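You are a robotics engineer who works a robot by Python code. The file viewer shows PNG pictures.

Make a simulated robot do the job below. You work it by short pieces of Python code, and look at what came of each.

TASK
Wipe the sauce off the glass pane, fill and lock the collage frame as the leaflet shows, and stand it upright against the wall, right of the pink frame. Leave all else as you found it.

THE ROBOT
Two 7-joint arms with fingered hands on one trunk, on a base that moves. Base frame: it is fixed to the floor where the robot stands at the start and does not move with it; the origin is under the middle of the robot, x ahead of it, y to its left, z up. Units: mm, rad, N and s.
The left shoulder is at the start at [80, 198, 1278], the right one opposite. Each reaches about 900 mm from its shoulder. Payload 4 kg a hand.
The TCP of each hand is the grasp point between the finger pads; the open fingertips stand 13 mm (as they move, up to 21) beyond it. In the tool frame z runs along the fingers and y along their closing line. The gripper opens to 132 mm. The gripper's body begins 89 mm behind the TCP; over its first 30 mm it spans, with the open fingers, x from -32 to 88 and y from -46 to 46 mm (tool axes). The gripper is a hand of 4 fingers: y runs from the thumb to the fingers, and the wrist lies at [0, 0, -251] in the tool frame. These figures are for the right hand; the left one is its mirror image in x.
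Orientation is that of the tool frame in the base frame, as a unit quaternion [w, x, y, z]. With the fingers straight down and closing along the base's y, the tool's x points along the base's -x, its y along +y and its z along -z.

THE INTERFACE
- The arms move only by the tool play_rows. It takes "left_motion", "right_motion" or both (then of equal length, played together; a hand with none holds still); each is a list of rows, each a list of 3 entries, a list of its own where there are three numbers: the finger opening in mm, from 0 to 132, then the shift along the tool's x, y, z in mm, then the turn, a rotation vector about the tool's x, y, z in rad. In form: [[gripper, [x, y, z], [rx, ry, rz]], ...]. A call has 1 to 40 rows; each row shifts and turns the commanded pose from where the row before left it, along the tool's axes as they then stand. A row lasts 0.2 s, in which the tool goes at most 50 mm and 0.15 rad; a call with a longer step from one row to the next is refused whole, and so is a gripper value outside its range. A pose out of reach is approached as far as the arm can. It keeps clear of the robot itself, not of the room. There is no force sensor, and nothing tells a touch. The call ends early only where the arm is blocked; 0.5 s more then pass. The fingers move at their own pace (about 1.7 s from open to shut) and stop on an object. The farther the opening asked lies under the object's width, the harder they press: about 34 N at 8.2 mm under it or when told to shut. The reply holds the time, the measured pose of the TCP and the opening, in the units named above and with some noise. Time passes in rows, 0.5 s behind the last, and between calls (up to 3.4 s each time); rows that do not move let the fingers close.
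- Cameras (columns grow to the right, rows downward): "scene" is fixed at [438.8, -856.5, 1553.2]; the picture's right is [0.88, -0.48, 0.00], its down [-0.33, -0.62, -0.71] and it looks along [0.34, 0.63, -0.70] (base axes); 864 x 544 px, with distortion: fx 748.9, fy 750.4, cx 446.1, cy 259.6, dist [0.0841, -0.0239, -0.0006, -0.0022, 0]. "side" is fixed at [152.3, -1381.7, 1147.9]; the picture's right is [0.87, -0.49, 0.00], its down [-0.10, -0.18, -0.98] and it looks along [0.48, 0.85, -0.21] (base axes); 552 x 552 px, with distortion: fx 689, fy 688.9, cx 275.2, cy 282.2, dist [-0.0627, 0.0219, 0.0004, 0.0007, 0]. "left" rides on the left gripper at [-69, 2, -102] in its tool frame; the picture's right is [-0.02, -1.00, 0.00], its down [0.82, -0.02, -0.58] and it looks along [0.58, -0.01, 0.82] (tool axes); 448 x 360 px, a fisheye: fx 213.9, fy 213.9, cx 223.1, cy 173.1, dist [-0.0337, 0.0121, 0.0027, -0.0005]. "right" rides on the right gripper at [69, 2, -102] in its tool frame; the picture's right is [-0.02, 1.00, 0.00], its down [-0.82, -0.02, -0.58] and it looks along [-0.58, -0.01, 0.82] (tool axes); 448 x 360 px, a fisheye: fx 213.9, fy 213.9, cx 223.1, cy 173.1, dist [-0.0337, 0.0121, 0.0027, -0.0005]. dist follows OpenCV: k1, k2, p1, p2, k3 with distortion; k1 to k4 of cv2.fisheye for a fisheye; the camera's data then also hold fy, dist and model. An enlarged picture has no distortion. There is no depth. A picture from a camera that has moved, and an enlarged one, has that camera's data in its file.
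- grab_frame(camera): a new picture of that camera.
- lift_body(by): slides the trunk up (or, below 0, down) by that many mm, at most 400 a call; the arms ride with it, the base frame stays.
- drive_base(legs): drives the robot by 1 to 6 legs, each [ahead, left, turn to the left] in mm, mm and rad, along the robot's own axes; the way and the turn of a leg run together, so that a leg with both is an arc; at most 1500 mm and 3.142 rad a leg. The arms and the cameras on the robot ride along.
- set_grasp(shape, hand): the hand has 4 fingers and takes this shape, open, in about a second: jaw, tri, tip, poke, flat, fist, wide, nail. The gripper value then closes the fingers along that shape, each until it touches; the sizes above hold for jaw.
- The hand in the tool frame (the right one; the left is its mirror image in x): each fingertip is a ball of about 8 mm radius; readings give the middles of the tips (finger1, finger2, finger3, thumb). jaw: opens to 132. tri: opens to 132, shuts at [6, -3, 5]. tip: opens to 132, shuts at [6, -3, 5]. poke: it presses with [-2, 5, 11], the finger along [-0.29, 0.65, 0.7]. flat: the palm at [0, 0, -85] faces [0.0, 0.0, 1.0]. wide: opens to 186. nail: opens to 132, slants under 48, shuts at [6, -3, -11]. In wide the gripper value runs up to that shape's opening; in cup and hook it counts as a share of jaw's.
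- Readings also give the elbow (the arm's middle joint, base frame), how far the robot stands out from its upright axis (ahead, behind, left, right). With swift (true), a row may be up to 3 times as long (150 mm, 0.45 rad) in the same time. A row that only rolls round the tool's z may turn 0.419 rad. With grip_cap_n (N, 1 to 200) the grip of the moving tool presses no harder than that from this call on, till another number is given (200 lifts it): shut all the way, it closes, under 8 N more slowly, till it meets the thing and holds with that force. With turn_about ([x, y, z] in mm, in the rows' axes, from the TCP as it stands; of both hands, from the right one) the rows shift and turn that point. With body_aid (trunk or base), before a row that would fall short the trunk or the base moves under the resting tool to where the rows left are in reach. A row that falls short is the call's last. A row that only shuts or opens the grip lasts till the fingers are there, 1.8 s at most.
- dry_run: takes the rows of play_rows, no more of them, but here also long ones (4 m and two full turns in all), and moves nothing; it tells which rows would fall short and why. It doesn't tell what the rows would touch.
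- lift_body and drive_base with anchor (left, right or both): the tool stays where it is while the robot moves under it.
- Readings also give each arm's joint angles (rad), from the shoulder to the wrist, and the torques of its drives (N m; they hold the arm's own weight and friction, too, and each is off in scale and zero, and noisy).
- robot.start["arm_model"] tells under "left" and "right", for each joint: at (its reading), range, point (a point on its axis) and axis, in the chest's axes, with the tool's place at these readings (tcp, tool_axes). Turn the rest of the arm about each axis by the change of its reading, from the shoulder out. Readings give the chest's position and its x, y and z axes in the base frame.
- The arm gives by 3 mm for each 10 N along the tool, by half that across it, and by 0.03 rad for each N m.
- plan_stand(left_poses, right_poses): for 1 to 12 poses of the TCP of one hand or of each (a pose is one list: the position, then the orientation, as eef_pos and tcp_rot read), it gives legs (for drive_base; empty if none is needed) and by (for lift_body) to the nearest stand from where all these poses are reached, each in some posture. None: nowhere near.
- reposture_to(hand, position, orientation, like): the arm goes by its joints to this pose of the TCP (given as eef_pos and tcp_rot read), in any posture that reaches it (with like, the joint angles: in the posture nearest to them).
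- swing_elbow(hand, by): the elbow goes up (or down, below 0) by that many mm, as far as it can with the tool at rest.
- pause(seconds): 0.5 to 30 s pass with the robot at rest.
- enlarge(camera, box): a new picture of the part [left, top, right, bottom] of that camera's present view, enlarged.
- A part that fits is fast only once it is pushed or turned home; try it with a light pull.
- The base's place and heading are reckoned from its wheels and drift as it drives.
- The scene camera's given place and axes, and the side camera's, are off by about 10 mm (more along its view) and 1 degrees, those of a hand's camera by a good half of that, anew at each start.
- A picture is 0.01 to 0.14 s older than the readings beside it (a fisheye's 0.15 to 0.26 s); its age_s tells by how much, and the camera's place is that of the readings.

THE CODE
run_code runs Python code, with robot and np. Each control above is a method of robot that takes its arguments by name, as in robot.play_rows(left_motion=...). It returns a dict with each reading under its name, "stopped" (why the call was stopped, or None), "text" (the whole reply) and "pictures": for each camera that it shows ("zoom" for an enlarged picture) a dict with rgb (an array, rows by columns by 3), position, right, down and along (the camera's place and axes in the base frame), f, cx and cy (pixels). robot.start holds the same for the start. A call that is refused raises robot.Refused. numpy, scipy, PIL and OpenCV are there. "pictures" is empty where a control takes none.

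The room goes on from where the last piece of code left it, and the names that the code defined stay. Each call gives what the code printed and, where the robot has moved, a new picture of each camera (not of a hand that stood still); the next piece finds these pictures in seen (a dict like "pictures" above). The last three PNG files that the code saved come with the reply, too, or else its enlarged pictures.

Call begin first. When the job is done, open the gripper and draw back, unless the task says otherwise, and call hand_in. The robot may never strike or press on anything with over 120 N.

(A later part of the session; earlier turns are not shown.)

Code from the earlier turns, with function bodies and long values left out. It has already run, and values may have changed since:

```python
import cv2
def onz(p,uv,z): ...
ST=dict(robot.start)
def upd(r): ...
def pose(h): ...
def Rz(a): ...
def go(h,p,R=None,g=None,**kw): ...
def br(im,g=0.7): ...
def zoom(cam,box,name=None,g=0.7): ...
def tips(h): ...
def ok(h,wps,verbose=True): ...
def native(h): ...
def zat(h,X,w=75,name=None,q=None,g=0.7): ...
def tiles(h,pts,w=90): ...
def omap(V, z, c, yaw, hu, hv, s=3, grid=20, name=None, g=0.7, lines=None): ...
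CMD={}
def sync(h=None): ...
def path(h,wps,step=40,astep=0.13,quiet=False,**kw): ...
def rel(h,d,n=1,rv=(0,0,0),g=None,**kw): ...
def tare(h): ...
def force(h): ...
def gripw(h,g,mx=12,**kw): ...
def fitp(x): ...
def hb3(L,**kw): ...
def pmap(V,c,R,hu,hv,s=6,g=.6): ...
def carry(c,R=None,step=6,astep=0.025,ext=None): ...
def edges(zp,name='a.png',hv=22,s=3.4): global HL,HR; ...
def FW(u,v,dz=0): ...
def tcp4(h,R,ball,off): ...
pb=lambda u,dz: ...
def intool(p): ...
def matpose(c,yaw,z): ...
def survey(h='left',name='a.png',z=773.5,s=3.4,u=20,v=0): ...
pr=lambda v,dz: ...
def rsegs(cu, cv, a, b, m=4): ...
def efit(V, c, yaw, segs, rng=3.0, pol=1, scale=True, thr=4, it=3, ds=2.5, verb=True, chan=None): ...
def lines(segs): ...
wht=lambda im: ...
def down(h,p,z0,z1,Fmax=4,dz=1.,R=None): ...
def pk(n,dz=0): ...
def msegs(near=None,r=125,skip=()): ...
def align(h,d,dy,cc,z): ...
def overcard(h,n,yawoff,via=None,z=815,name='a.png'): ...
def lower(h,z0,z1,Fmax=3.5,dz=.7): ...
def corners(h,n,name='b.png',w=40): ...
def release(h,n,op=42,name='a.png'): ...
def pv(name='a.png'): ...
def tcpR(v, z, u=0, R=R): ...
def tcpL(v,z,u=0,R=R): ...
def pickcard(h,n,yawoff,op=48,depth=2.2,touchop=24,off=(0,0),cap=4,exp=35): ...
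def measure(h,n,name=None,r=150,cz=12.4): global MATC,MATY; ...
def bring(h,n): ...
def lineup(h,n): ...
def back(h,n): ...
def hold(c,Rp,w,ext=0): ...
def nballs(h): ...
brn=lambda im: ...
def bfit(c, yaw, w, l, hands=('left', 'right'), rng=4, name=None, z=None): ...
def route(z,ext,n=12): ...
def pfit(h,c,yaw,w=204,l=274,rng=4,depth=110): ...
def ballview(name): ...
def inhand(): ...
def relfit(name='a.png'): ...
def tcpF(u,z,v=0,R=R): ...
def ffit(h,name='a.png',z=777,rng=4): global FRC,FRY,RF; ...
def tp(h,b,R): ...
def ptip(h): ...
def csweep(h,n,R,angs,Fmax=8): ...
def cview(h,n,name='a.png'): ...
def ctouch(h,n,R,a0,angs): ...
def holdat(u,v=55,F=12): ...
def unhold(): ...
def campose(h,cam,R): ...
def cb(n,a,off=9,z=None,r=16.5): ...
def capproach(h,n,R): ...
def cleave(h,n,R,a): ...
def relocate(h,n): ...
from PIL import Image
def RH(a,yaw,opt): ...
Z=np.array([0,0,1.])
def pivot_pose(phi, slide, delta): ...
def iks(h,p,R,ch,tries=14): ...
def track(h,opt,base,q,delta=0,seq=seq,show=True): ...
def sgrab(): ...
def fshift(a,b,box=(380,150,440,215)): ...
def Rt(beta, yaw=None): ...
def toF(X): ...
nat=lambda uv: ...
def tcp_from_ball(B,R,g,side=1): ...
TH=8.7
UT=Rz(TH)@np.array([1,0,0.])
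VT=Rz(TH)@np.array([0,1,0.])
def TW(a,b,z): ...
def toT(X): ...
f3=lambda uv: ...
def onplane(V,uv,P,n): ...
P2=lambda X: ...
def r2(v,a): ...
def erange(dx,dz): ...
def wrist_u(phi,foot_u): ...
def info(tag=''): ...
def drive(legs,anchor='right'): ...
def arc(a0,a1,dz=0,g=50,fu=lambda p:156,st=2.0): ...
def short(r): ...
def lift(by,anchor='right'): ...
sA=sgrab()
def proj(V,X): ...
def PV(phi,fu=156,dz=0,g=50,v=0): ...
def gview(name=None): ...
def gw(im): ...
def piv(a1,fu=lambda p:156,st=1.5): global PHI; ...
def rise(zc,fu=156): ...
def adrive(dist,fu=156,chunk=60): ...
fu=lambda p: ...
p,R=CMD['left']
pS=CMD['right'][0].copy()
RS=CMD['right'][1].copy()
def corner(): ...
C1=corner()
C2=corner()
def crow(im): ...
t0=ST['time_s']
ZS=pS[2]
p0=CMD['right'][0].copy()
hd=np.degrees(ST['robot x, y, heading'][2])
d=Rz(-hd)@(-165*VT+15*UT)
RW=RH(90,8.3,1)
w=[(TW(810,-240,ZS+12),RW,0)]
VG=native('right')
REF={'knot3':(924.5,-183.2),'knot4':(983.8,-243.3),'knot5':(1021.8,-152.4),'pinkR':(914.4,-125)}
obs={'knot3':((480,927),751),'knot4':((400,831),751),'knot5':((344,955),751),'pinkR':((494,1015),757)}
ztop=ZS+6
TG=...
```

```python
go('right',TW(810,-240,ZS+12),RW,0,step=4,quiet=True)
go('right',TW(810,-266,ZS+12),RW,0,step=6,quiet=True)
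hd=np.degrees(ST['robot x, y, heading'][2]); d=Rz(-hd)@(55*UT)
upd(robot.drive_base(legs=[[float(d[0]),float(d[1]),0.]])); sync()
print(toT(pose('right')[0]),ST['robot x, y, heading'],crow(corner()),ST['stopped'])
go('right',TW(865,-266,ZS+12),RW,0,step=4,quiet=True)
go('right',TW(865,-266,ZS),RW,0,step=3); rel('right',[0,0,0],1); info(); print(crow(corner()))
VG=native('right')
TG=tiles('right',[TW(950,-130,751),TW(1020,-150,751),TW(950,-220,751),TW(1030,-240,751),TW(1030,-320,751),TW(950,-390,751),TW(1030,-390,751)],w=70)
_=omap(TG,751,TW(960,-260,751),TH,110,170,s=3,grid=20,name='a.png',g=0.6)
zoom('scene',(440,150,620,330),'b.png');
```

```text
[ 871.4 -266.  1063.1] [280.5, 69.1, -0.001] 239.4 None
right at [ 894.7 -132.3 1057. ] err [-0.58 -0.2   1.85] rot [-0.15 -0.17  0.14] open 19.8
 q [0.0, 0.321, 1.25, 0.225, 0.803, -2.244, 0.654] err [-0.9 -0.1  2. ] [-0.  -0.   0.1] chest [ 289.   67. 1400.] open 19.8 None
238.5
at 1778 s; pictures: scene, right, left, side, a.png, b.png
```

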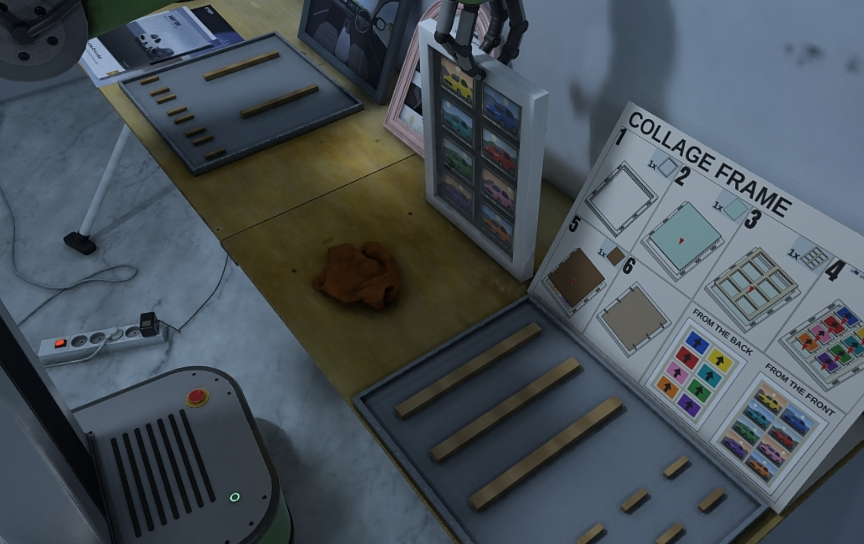

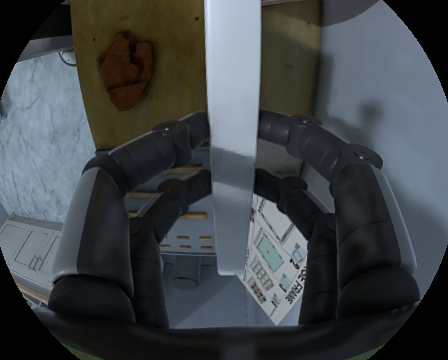

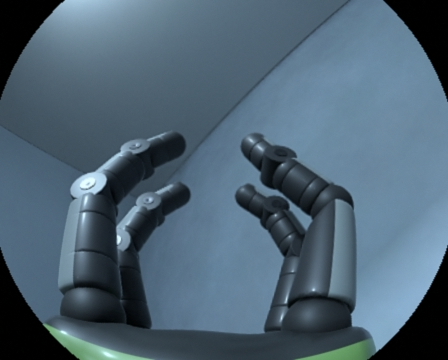

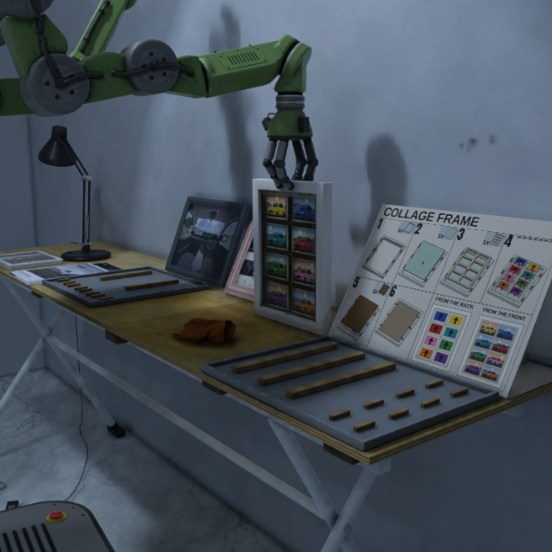

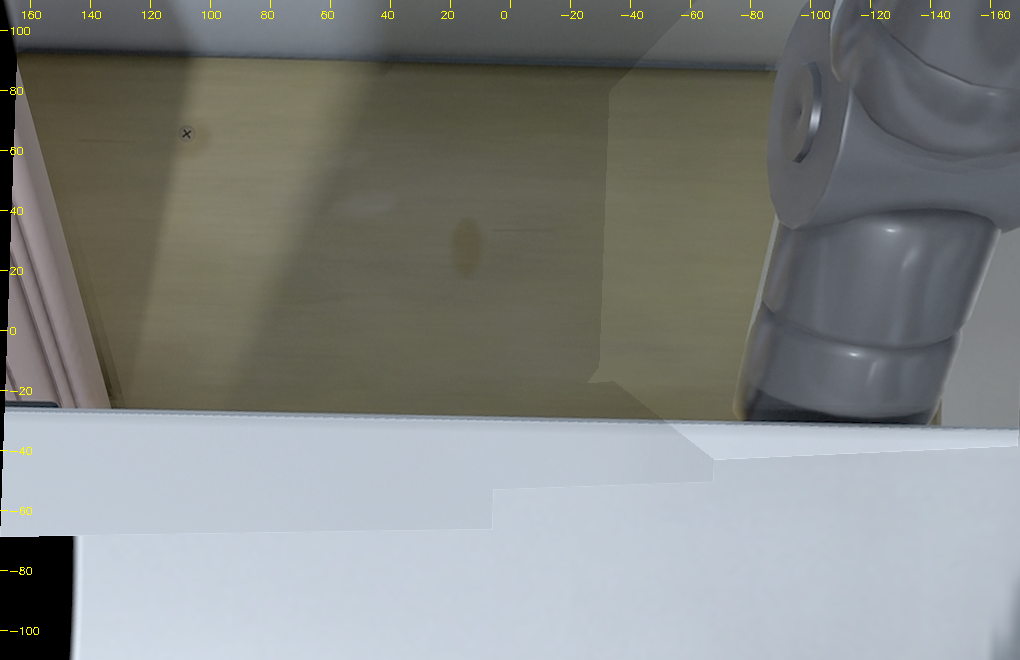

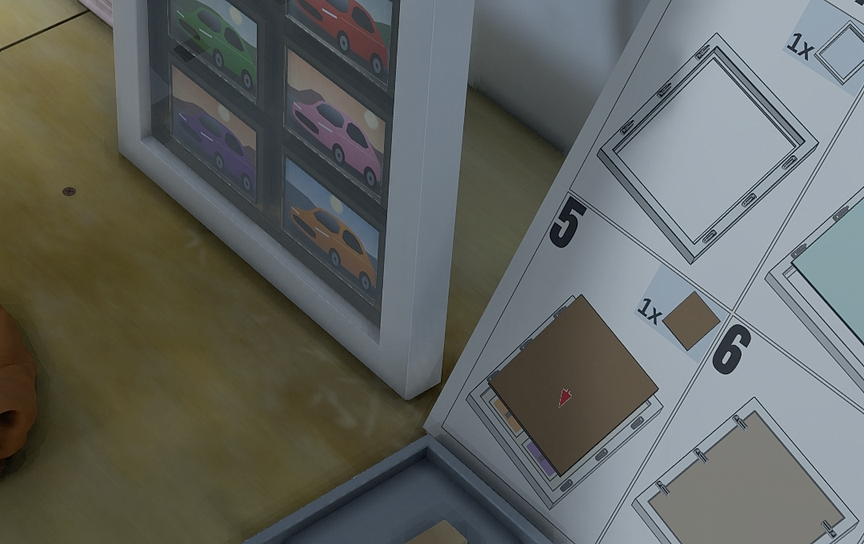

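```python
def enl(cam,box):
    return list(robot.enlarge(camera=cam,box=[float(b) for b in box])['pictures'].values())[0]
E=enl('scene',(440,150,620,330)); print(E['rgb'].shape)
pts={'foot front L':((119,154),751),'foot front R':((406,400),751),'foot back R':((441,383),751),'leaf foot':((424,432),751),'back1':((470,85),751),'back2':((563,155),751),'knot2':((69,191),751)}
for k,(uv,z) in pts.items(): print(k,toT(onz(E,uv,z)))
for k,uv,z in [('pinkR front',(450.5,179.5),757),('back',(519,160),751),('back',(570,197),751),('knot2',(410,213),751)]:
    print(k,toT(onz(sA,uv,z)))
```

```text
(544, 864, 3)
foot front L [ 855.9 -133.1  751. ]
foot front R [ 857.6 -368.5  751. ]
foot back R [ 879.  -370.2  751. ]
leaf foot [ 850.4 -389.8  751. ]
back1 [1049.9 -204.5  751. ]
back2 [1048.8 -280.7  751. ]
knot2 [ 816.3 -141.8  751. ]
pinkR front [ 917.7 -117.7  757. ]
back [1051.8 -141.4  751. ]
back [1052.4 -269.4  751. ]
knot2 [ 816.7 -141.   751. ]
at 1778 s; pictures: 3999_zoom.png
```

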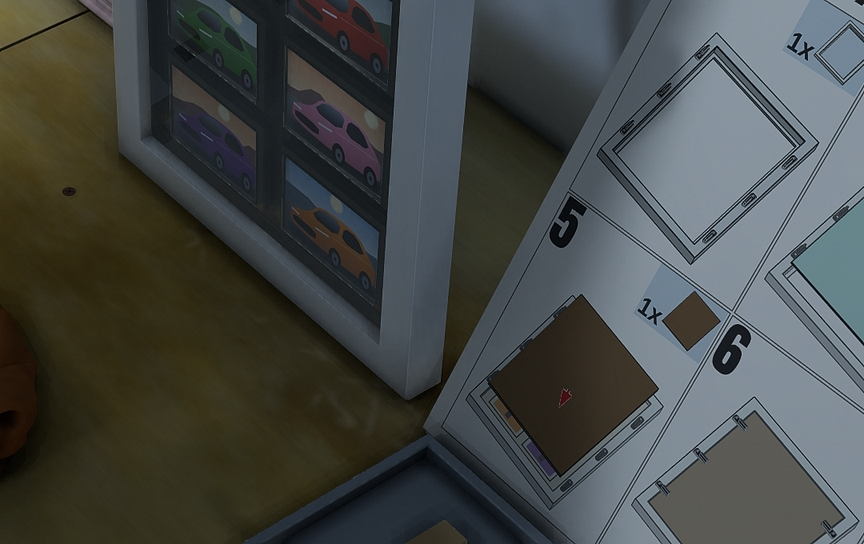

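```python
WALL=1050.5
go('right',TW(865,-267,ZS+12),RW,0,step=4,quiet=True)
hd=np.degrees(ST['robot x, y, heading'][2]); d=Rz(-hd)@(60*(Rz(7.8)@np.array([1,0,0.])))
upd(robot.drive_base(legs=[[float(d[0]),float(d[1]),0.]])); sync()
print(toT(pose('right')[0]),ST['robot x, y, heading'],crow(corner()),ST['stopped'],short(ST))
w=[(TW(957,-268,ZS+12),RW,0)]
assert ok('right',w)
path('right',w,step=5,quiet=True); rel('right',[0,0,0],2)
go('right',TW(957,-268,ZS),RW,0,step=3); rel('right',[0,0,0],1); info(); print(crow(corner()))
VG=native('right')
TG=tiles('right',[TW(1020,-150,751),TW(1030,-240,751),TW(1030,-320,751),TW(1030,-390,751)],w=70)
_=omap(TG,751,TW(1000,-260,751),TH,70,170,s=3,grid=20,name='a.png',g=0.6)
E=enl('scene',(440,110,620,290)); Image.fromarray(br(E['rgb'],0.6)).save('b.png')
zoom('side',(230,20,430,340),'c.png');
```

```text
[ 930.  -267.7 1065.4] [342.3, 72.8, -0.004] 238.7 None []
right at [ 985.3 -121.4 1055.8] err [-1.23 -1.24  0.65] rot [ 0.01 -0.16  0.14] open 19.8
 q [-0.003, 0.508, 1.056, 0.19, 0.763, -2.176, 0.616] err [-0.9 -0.7  0.5] [ 0.  -0.1  0.1] chest [ 348.   76. 1400.] open 19.8 None
289.5
at 1785 s; pictures: scene, right, left, side, a.png, b.png, c.png
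```

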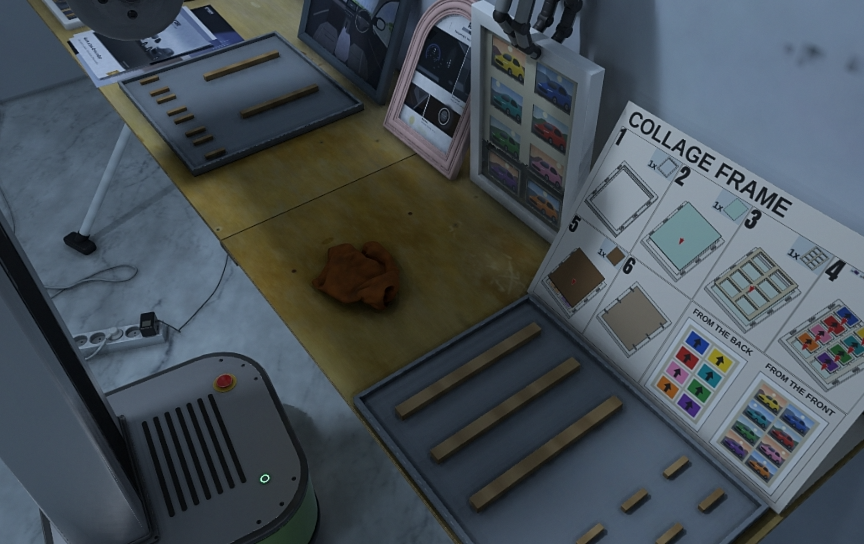

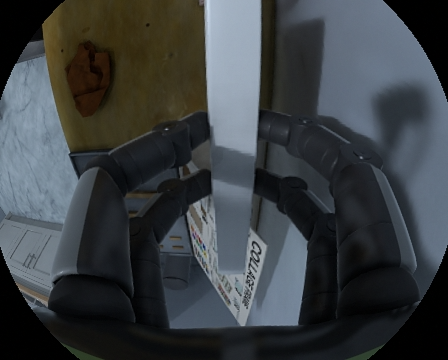

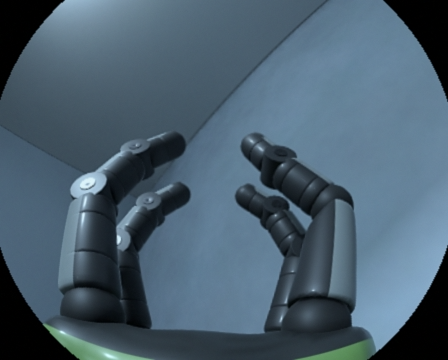

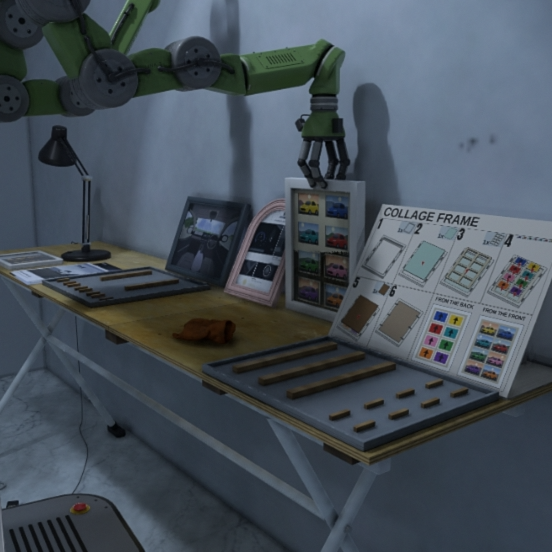

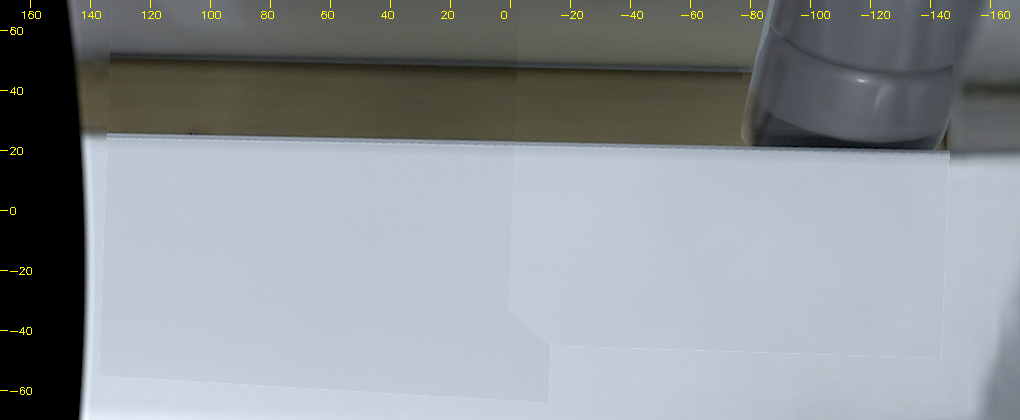

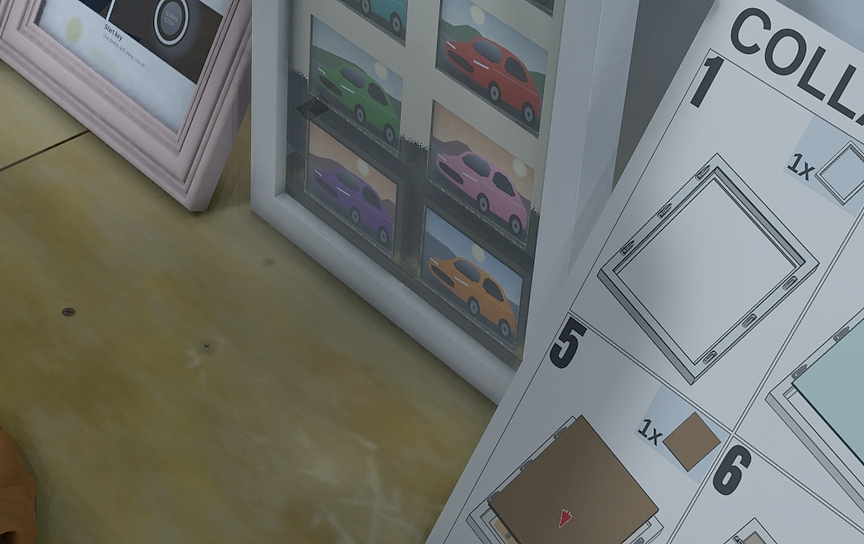

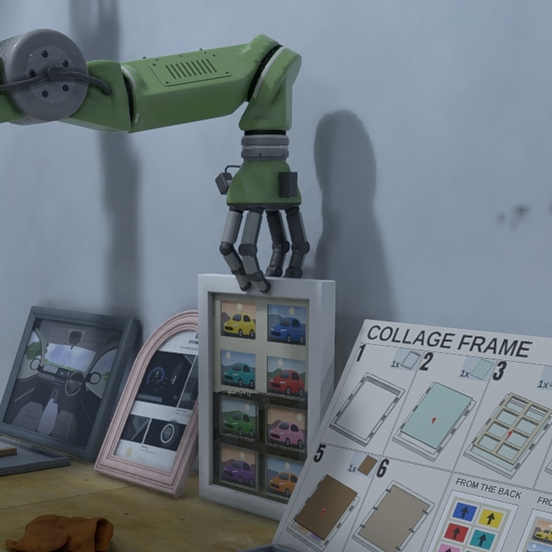

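```python
for k,(uv,z) in {'foot front L':((251,211),751),'foot front mid':((496,402),751),'pink':((190,210),757),'knot2':((68,311),751)}.items(): print(k,toT(onz(E,uv,z)))
C3=corner(); Image.fromarray(br(np.hstack([C2,C3]))).save('a.png')
print(np.array([toT(t) for t in tips('right')]), ST['right_fingertips'])
print(ST['right_joint torques'])
```

```text
foot front L [ 948.1 -133.4  751. ]
foot front mid [ 950.6 -332.7  751. ]
pink [ 916.7 -117.9  757. ]
knot2 [ 816.3 -141.2  751. ]
[[ 973.3 -251.4 1051.1]
 [ 973.8 -287.  1052.7]
 [ 940.  -286.7 1051.6]
 [ 941.8 -250.3 1051.5]] [[17.6, 17.8, 4.8], [-18.0, 18.5, 3.3], [-17.9, -15.3, 4.3], [18.5, -13.7, 4.4]]
[-0.39, 26.39, 19.94, 14.0, 0.0, 0.07, 0.1]
at 1785 s; pictures: a.png
```

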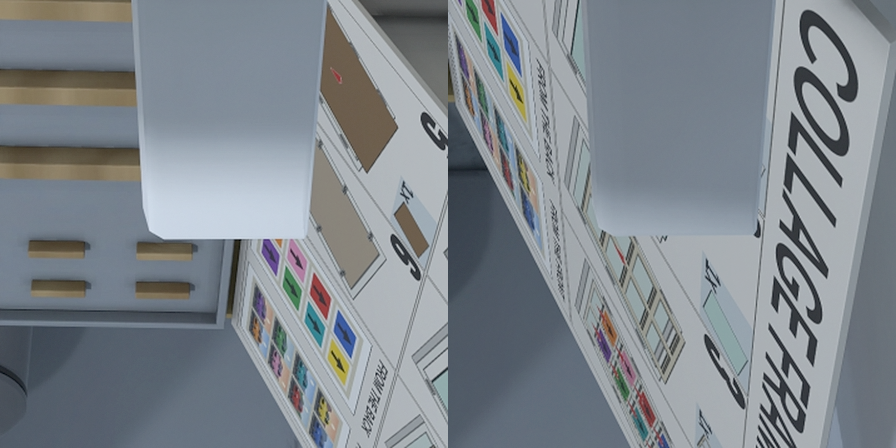

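```python
WALL=1050.0; BB=-268.0
go('right',TW(957.3,BB,ZS-1.0),RW,0,step=2); rel('right',[0,0,0],2); info()
gripw('right',28)
rel('right',[0,0,0],3); info(); print(np.array([toT(t) for t in tips('right')]))
G3=gview(); C3=corner()
Image.fromarray(br(np.hstack([G3,C3]))).save('a.png')
zoom('side',(280,130,380,230),'c.png');
```

```text
right at [ 985.8 -120.4 1056.3] err [-1.02 -0.29  2.15] rot [ 0.17 -0.15  0.14] open 19.9
 q [-0.003, 0.515, 1.049, 0.19, 0.761, -2.171, 0.614] err [-0.7 -0.1  1.5] [ 0.1 -0.1  0.1] chest [ 348.   76. 1401.] open 19.9 None
right grip [26.3, 26.5] t 1787.4
 q [-0.005, 0.517, 1.044, 0.192, 0.757, -2.168, 0.613] err [-0.8  0.1  0.9] [-0.  -0.2  0.1] chest [ 347.   78. 1401.] open 26.5 None
[[ 978.3 -249.4 1051.6]
 [ 978.2 -286.  1051.9]
 [ 937.1 -285.5 1051.4]
 [ 937.7 -249.3 1051.9]]
at 1788 s; pictures: scene, right, side, a.png, c.png
```

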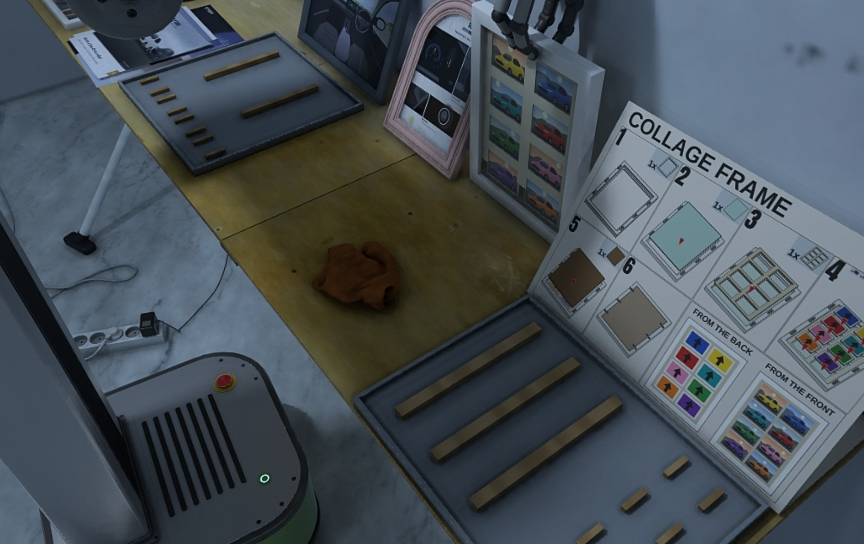

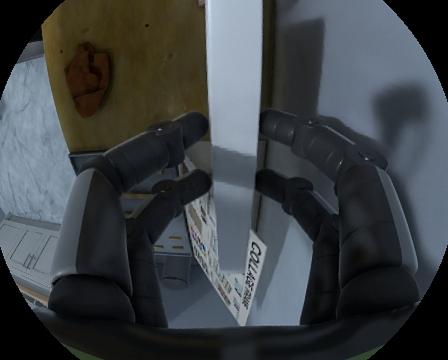

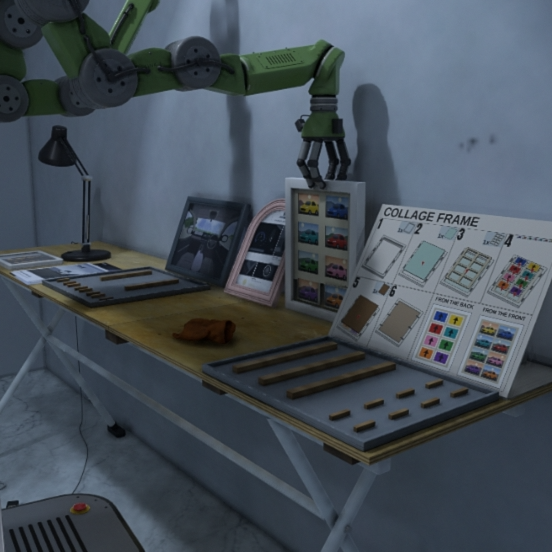

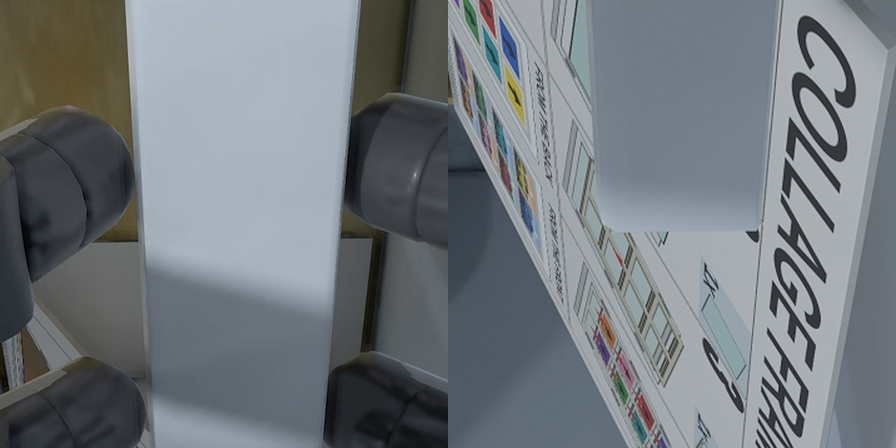

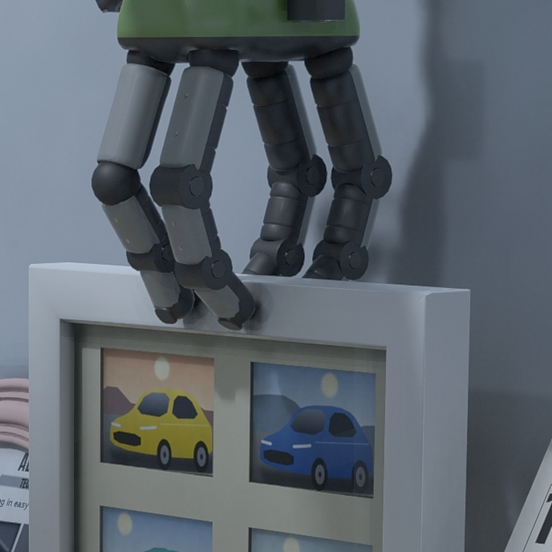

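```python
FA,FZ=969.0,748.7
def HB(Ba,Bz,beta,g):
    R=RH(90-beta,8.3,1)
    return (TW(Ba,BB,Bz)-R@np.array([0,g/2+7.5,5.]),R,g)
def Bth(th,s=9.5,play=0.0):
    t=np.radians(th); L=312-s
    return FA+L*np.sin(t)+(8+play)*np.cos(t), FZ+L*np.cos(t)-(8+play)*np.sin(t)
print(toT(HB(*Bth(0,play=2),0,28)[0]),toT(CMD['right'][0]))
w1=[HB(*Bth(t,play=2),1.45*t,28 if t<1.5 else 31) for t in np.arange(0.4,4.01,0.3)]
assert ok('right',w1)
tare('right')
path('right',w1,quiet=True); rel('right',[0,0,0],2); info(); print(np.array([toT(t) for t in tips('right')]),force('right'))
G4=gview()
w2=[HB(*Bth(t,play=2*(7.6-t)/3.6),1.45*t,31) for t in np.arange(4.3,7.61,0.3)]
assert ok('right',w2)
path('right',w2,quiet=True); rel('right',[0,0,0],3); info(); print(np.array([toT(t) for t in tips('right')]),force('right'))
G5=gview()
Image.fromarray(br(np.hstack([G4,G5]))).save('a.png')
zoom('side',(290,110,400,220),'c.png');
```

```text
[ 957.5 -267.8 1056.2] [ 956.7 -267.9 1055.2]
 q [-0.003, 0.494, 1.016, 0.26, 0.71, -2.063, 0.56] err [-1.3 -0.1 -1.2] [-0.   0.3 -0.3] chest [ 347.   78. 1401.] open 31.6 None
[[ 999.1 -250.3 1048.4]
 [ 998.4 -286.6 1048.2]
 [ 952.5 -284.9 1043.7]
 [ 953.8 -248.7 1043.1]] [-0.51 -0.09 -0.18]
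 q [-0.002, 0.442, 1.009, 0.342, 0.665, -1.95, 0.494] err [ 0.1 -0.2 -1.2] [ 0.1 -0.1 -0.1] chest [ 347.   78. 1401.] open 33.1 None
[[1018.1 -250.7 1046.6]
 [1017.9 -286.4 1045.7]
 [ 971.8 -285.4 1037.1]
 [ 972.1 -249.7 1036.8]] [-0.29 -0.18 -0.19]
at 1795 s; pictures: scene, right, side, a.png, c.png
```

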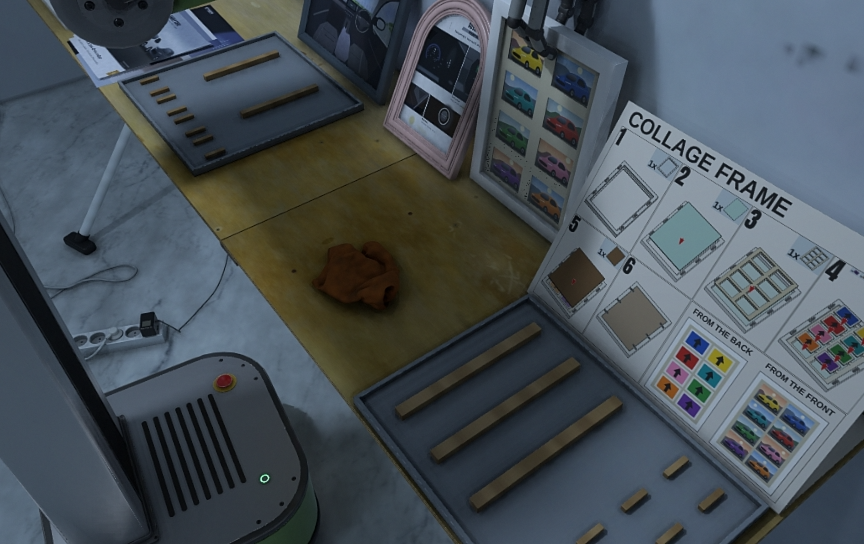

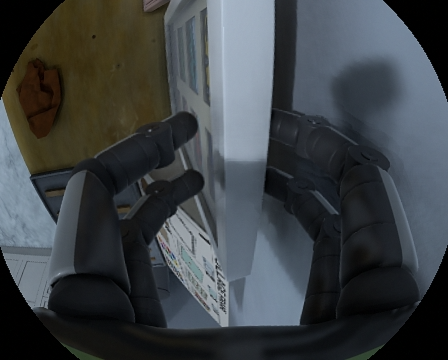

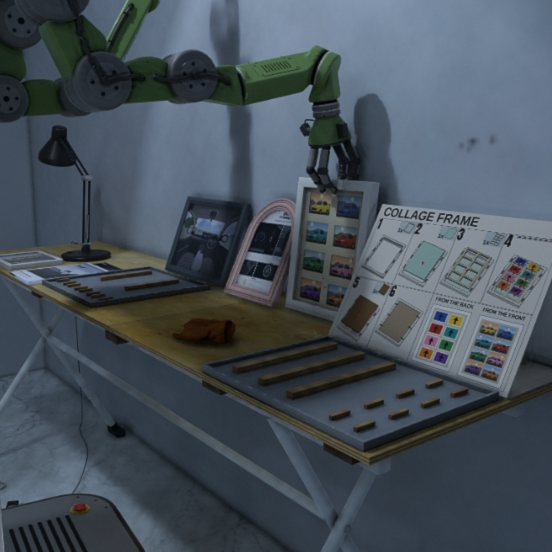

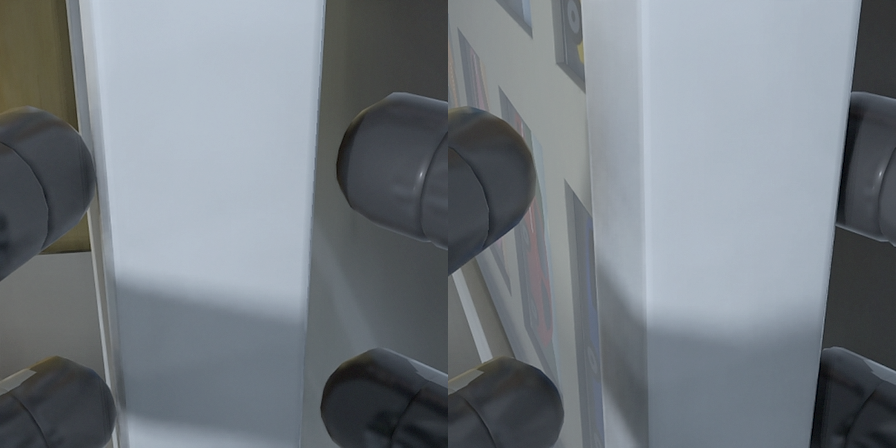

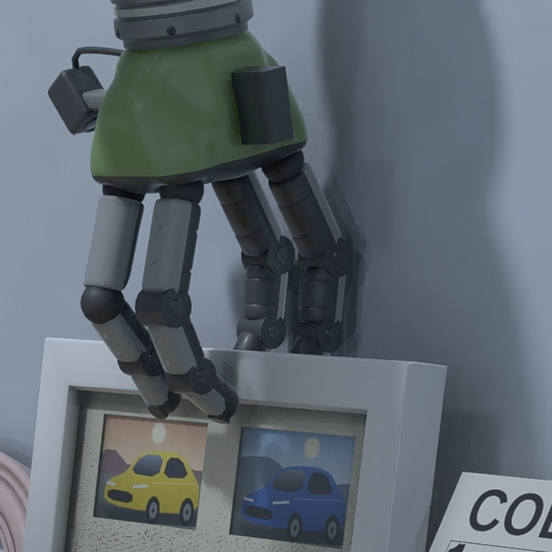

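```python
Ba,Bz=Bth(7.6); Bz+=0.5
w=[HB(Ba,Bz,b,g) for b,g in [(12.5,31),(14,35),(15.5,35),(17,39),(18.5,39),(20,43)]]
w+=[HB(Ba,Bz,20,g) for g in range(47,104,4)]
assert ok('right',w)
path('right',w[:6],quiet=True); info(); print(np.array([toT(t) for t in tips('right')])[:2])
path('right',w[6:],quiet=True); rel('right',[0,0,0],4); info(); print(np.array([toT(t) for t in tips('right')]),force('right'))
_=zat('right',TW(Ba,BB,Bz),w=130,name='a.png')
zoom('side',(290,110,400,220),'c.png');
```

```text
q [0.01, 0.18, 1.14, 0.538, 0.627, -1.826, 0.424] err [-1.2 -0.3 -0.8] [-0.1 -0.1 -0. ] chest [ 347.   78. 1401.] open 42.8 None
[[1015.7 -249.9 1047.2]
 [1015.4 -285.9 1047.5]]
 q [0.019, 0.024, 1.227, 0.618, 0.637, -1.843, 0.424] err [-1.1 -0.3  0.9] [ 0.  -0.1 -0.1] chest [ 347.   77. 1402.] open 102.7 None
[[1016.  -250.5 1048.2]
 [1015.7 -287.1 1048. ]
 [ 904.9 -285.5 1009.2]
 [ 905.8 -249.1 1008. ]] [ 0.8  -0.5  -0.23]
at 1801 s; pictures: scene, right, side, a.png, c.png
```

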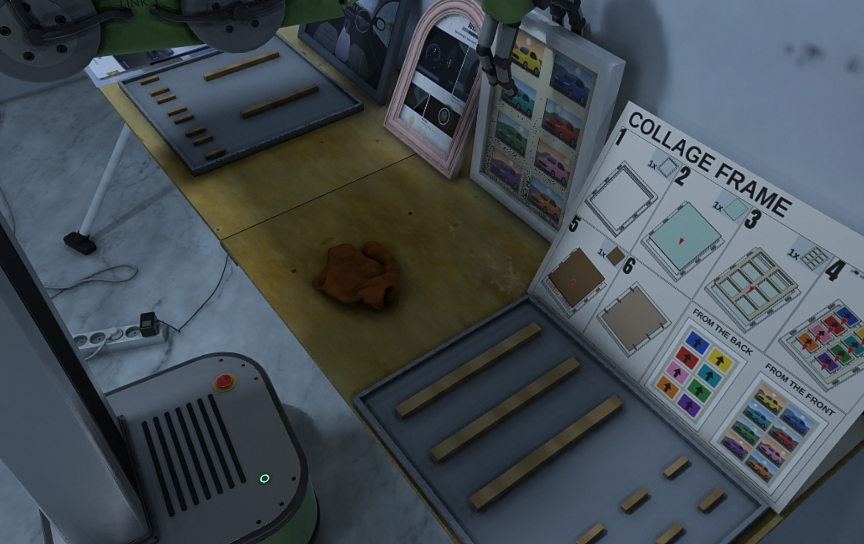

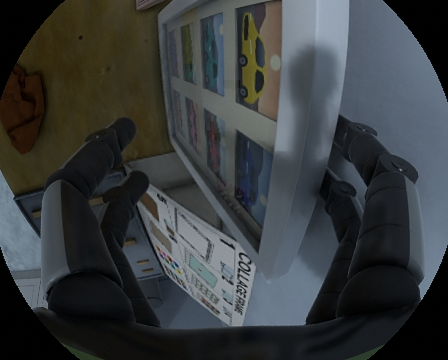

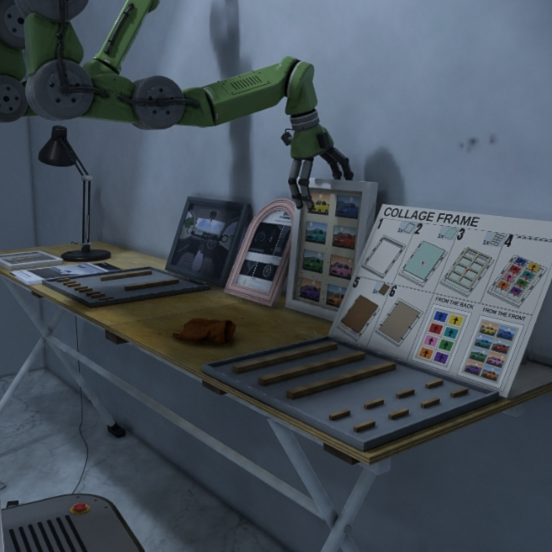

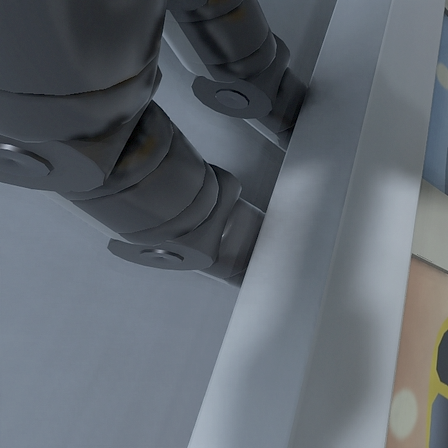

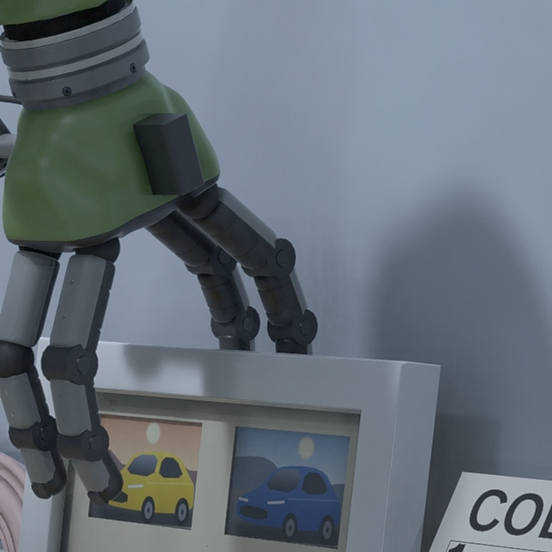

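```python
tare('right')
w=[HB(a,np.interp(a,[1017,1037],[1048,1044.5]),20,103) for a in np.arange(1018.5,1033.1,1.5)]
assert ok('right',w)
path('right',w,quiet=True); rel('right',[0,0,0],3)
print(np.array([toT(t) for t in tips('right')])[:2],force('right'))
for a in (1035,1037):
    go('right',*HB(a,1044.5,20,103),quiet=True); rel('right',[0,0,0],2)
    print(a,np.array([toT(t) for t in tips('right')])[:2].tolist(),np.round(force('right'),1))
_=zat('right',TW(1037,BB,1060),w=130,name='a.png')
zoom('side',(310,120,410,220),'c.png');
```

```text
[[1033.8 -251.1 1044.6]
 [1032.5 -288.1 1043.8]] [-0.21  0.03 -0.02]
1035 [[1036.6, -250.5, 1045.3], [1035.3, -287.6, 1044.5]] [ 0.  -0.2  0.4]
1037 [[1037.4, -250.4, 1043.8], [1036.9, -287.3, 1042.7]] [ 0.  -0.  -0.5]
at 1807 s; pictures: scene, right, side, a.png, c.png
```

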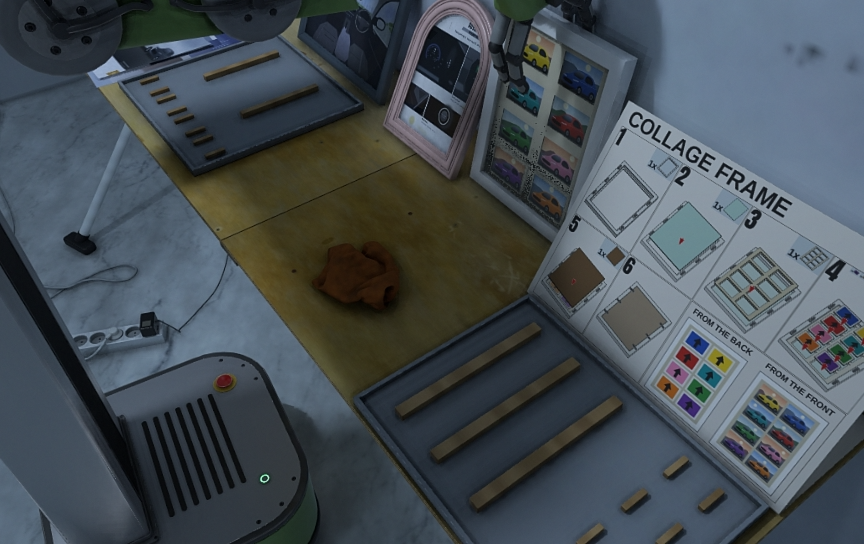

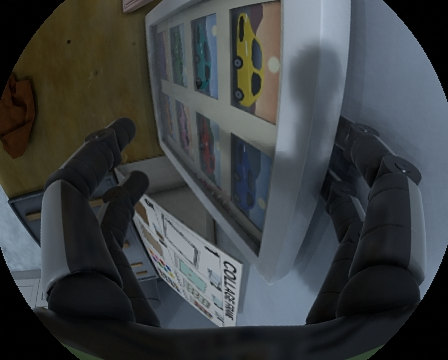

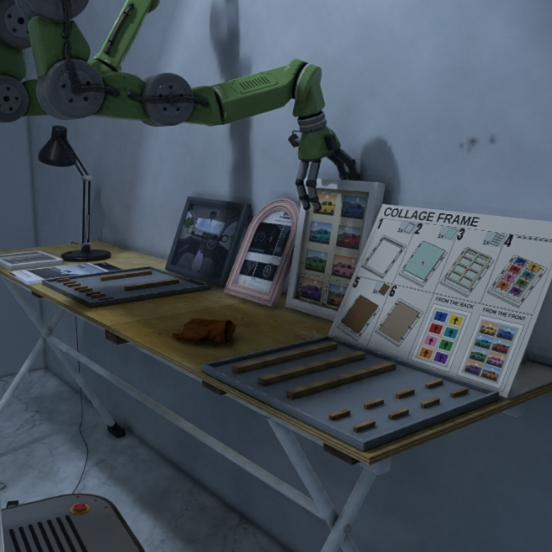

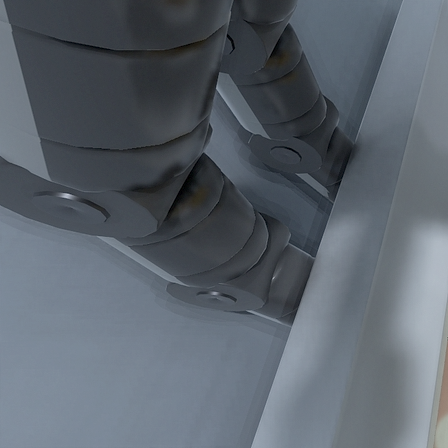

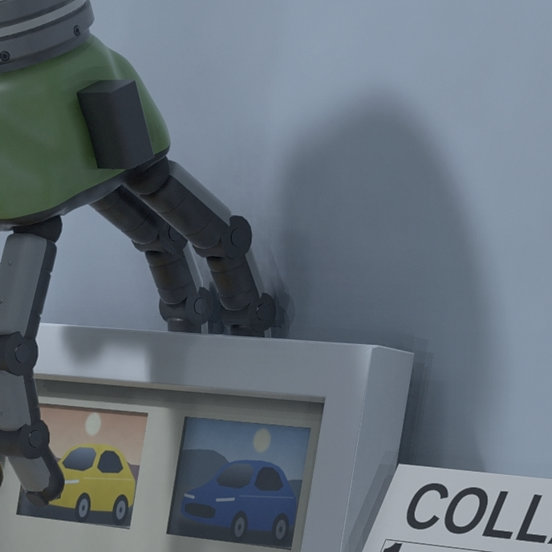

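```python
SN=[]
for z0,z1 in [(1045,1054),(1055,1060),(1061,1066),(1067,1076)]:
    w=[HB(1037.3,z,20,103) for z in np.arange(z0,z1+0.1,1.0)]
    path('right',w,quiet=True)
    SN.append(enl('side',(330,150,410,230))['rgb'])
    print(z1,np.array([toT(t) for t in tips('right')])[:2].tolist(),np.round(force('right'),1))
Image.fromarray(br(np.vstack([np.hstack(SN[:2]),np.hstack(SN[2:])]))).save('a.png')
```

```text
1054 [[1037.0, -251.7, 1053.3], [1037.5, -288.2, 1053.3]] [-0.3  0.2  0.2]
1060 [[1038.1, -249.9, 1059.9], [1038.3, -285.8, 1060.8]] [ 0.2 -0.4  1.1]
1066 [[1037.1, -250.3, 1065.3], [1035.9, -285.3, 1065.9]] [-0.4 -0.1  0.2]
1076 [[1036.4, -250.5, 1074.8], [1035.2, -285.5, 1075.4]] [ 0.   0.1 -0.5]
at 1816 s; pictures: scene, right, side, a.png
```

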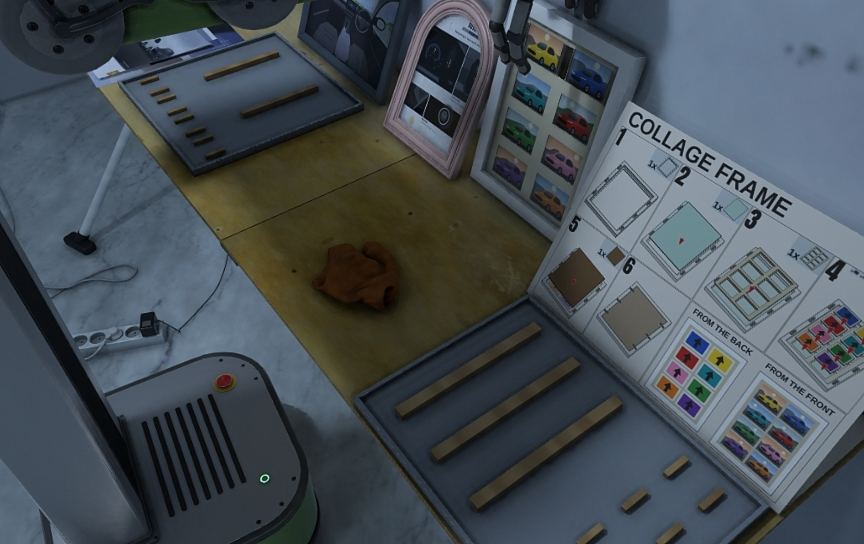

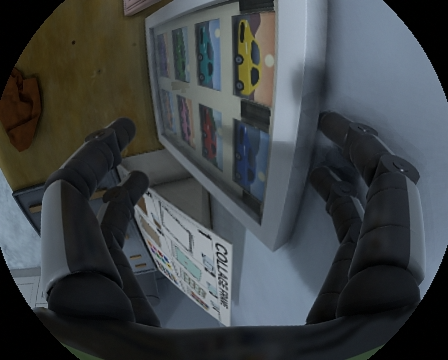

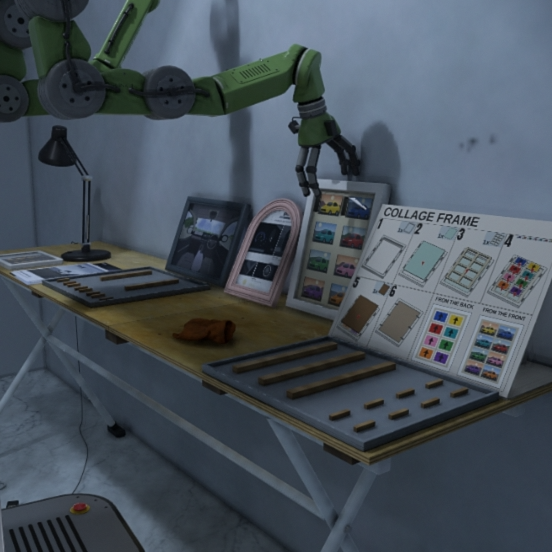

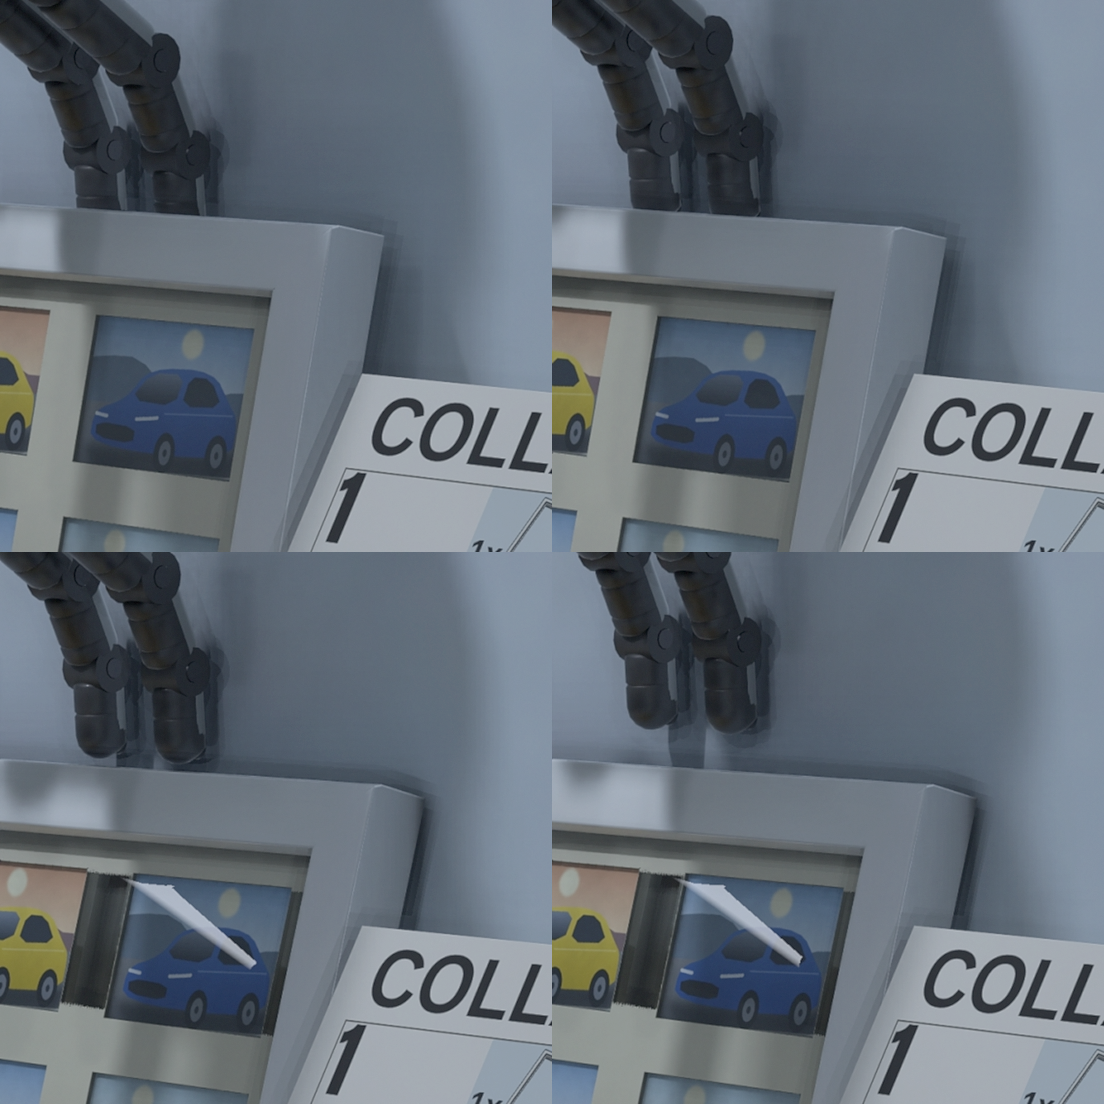

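```python
w=[HB(1030,1095,20,103),HB(1020,1125,28,132)]
print(ok('right',w)); path('right',w,step=8); rel('right',[0,0,0],2)
_=zat('right',TW(1045,-375,1050),w=70,name='a.png')
VT1=native('right')
p,R,g=HB(1020,1125,28,132)
w=[(p+130*VT,R,g)]
print(ok('right',w)); path('right',w,step=20); rel('right',[0,0,0],2)
_=zat('right',TW(1045,-155,1050),w=110,name='b.png')
VT2=native('right')
Image.fromarray(br(VT2['rgb'])).resize((1344,1080),Image.LANCZOS).save('c.png')
```

```text
True
right at [ 981.6 -121.  1092.8] err [-0.66 -0.66 -2.11] rot [ 0.21  0.38 -0.22] open 132.0
True
right at [ 960.8    8.9 1094. ] err [-1.8   0.73 -0.91] rot [ 0.06  0.03 -0.18] open 132.0
at 1821 s; pictures: scene, right, side, a.png, b.png, c.png
```

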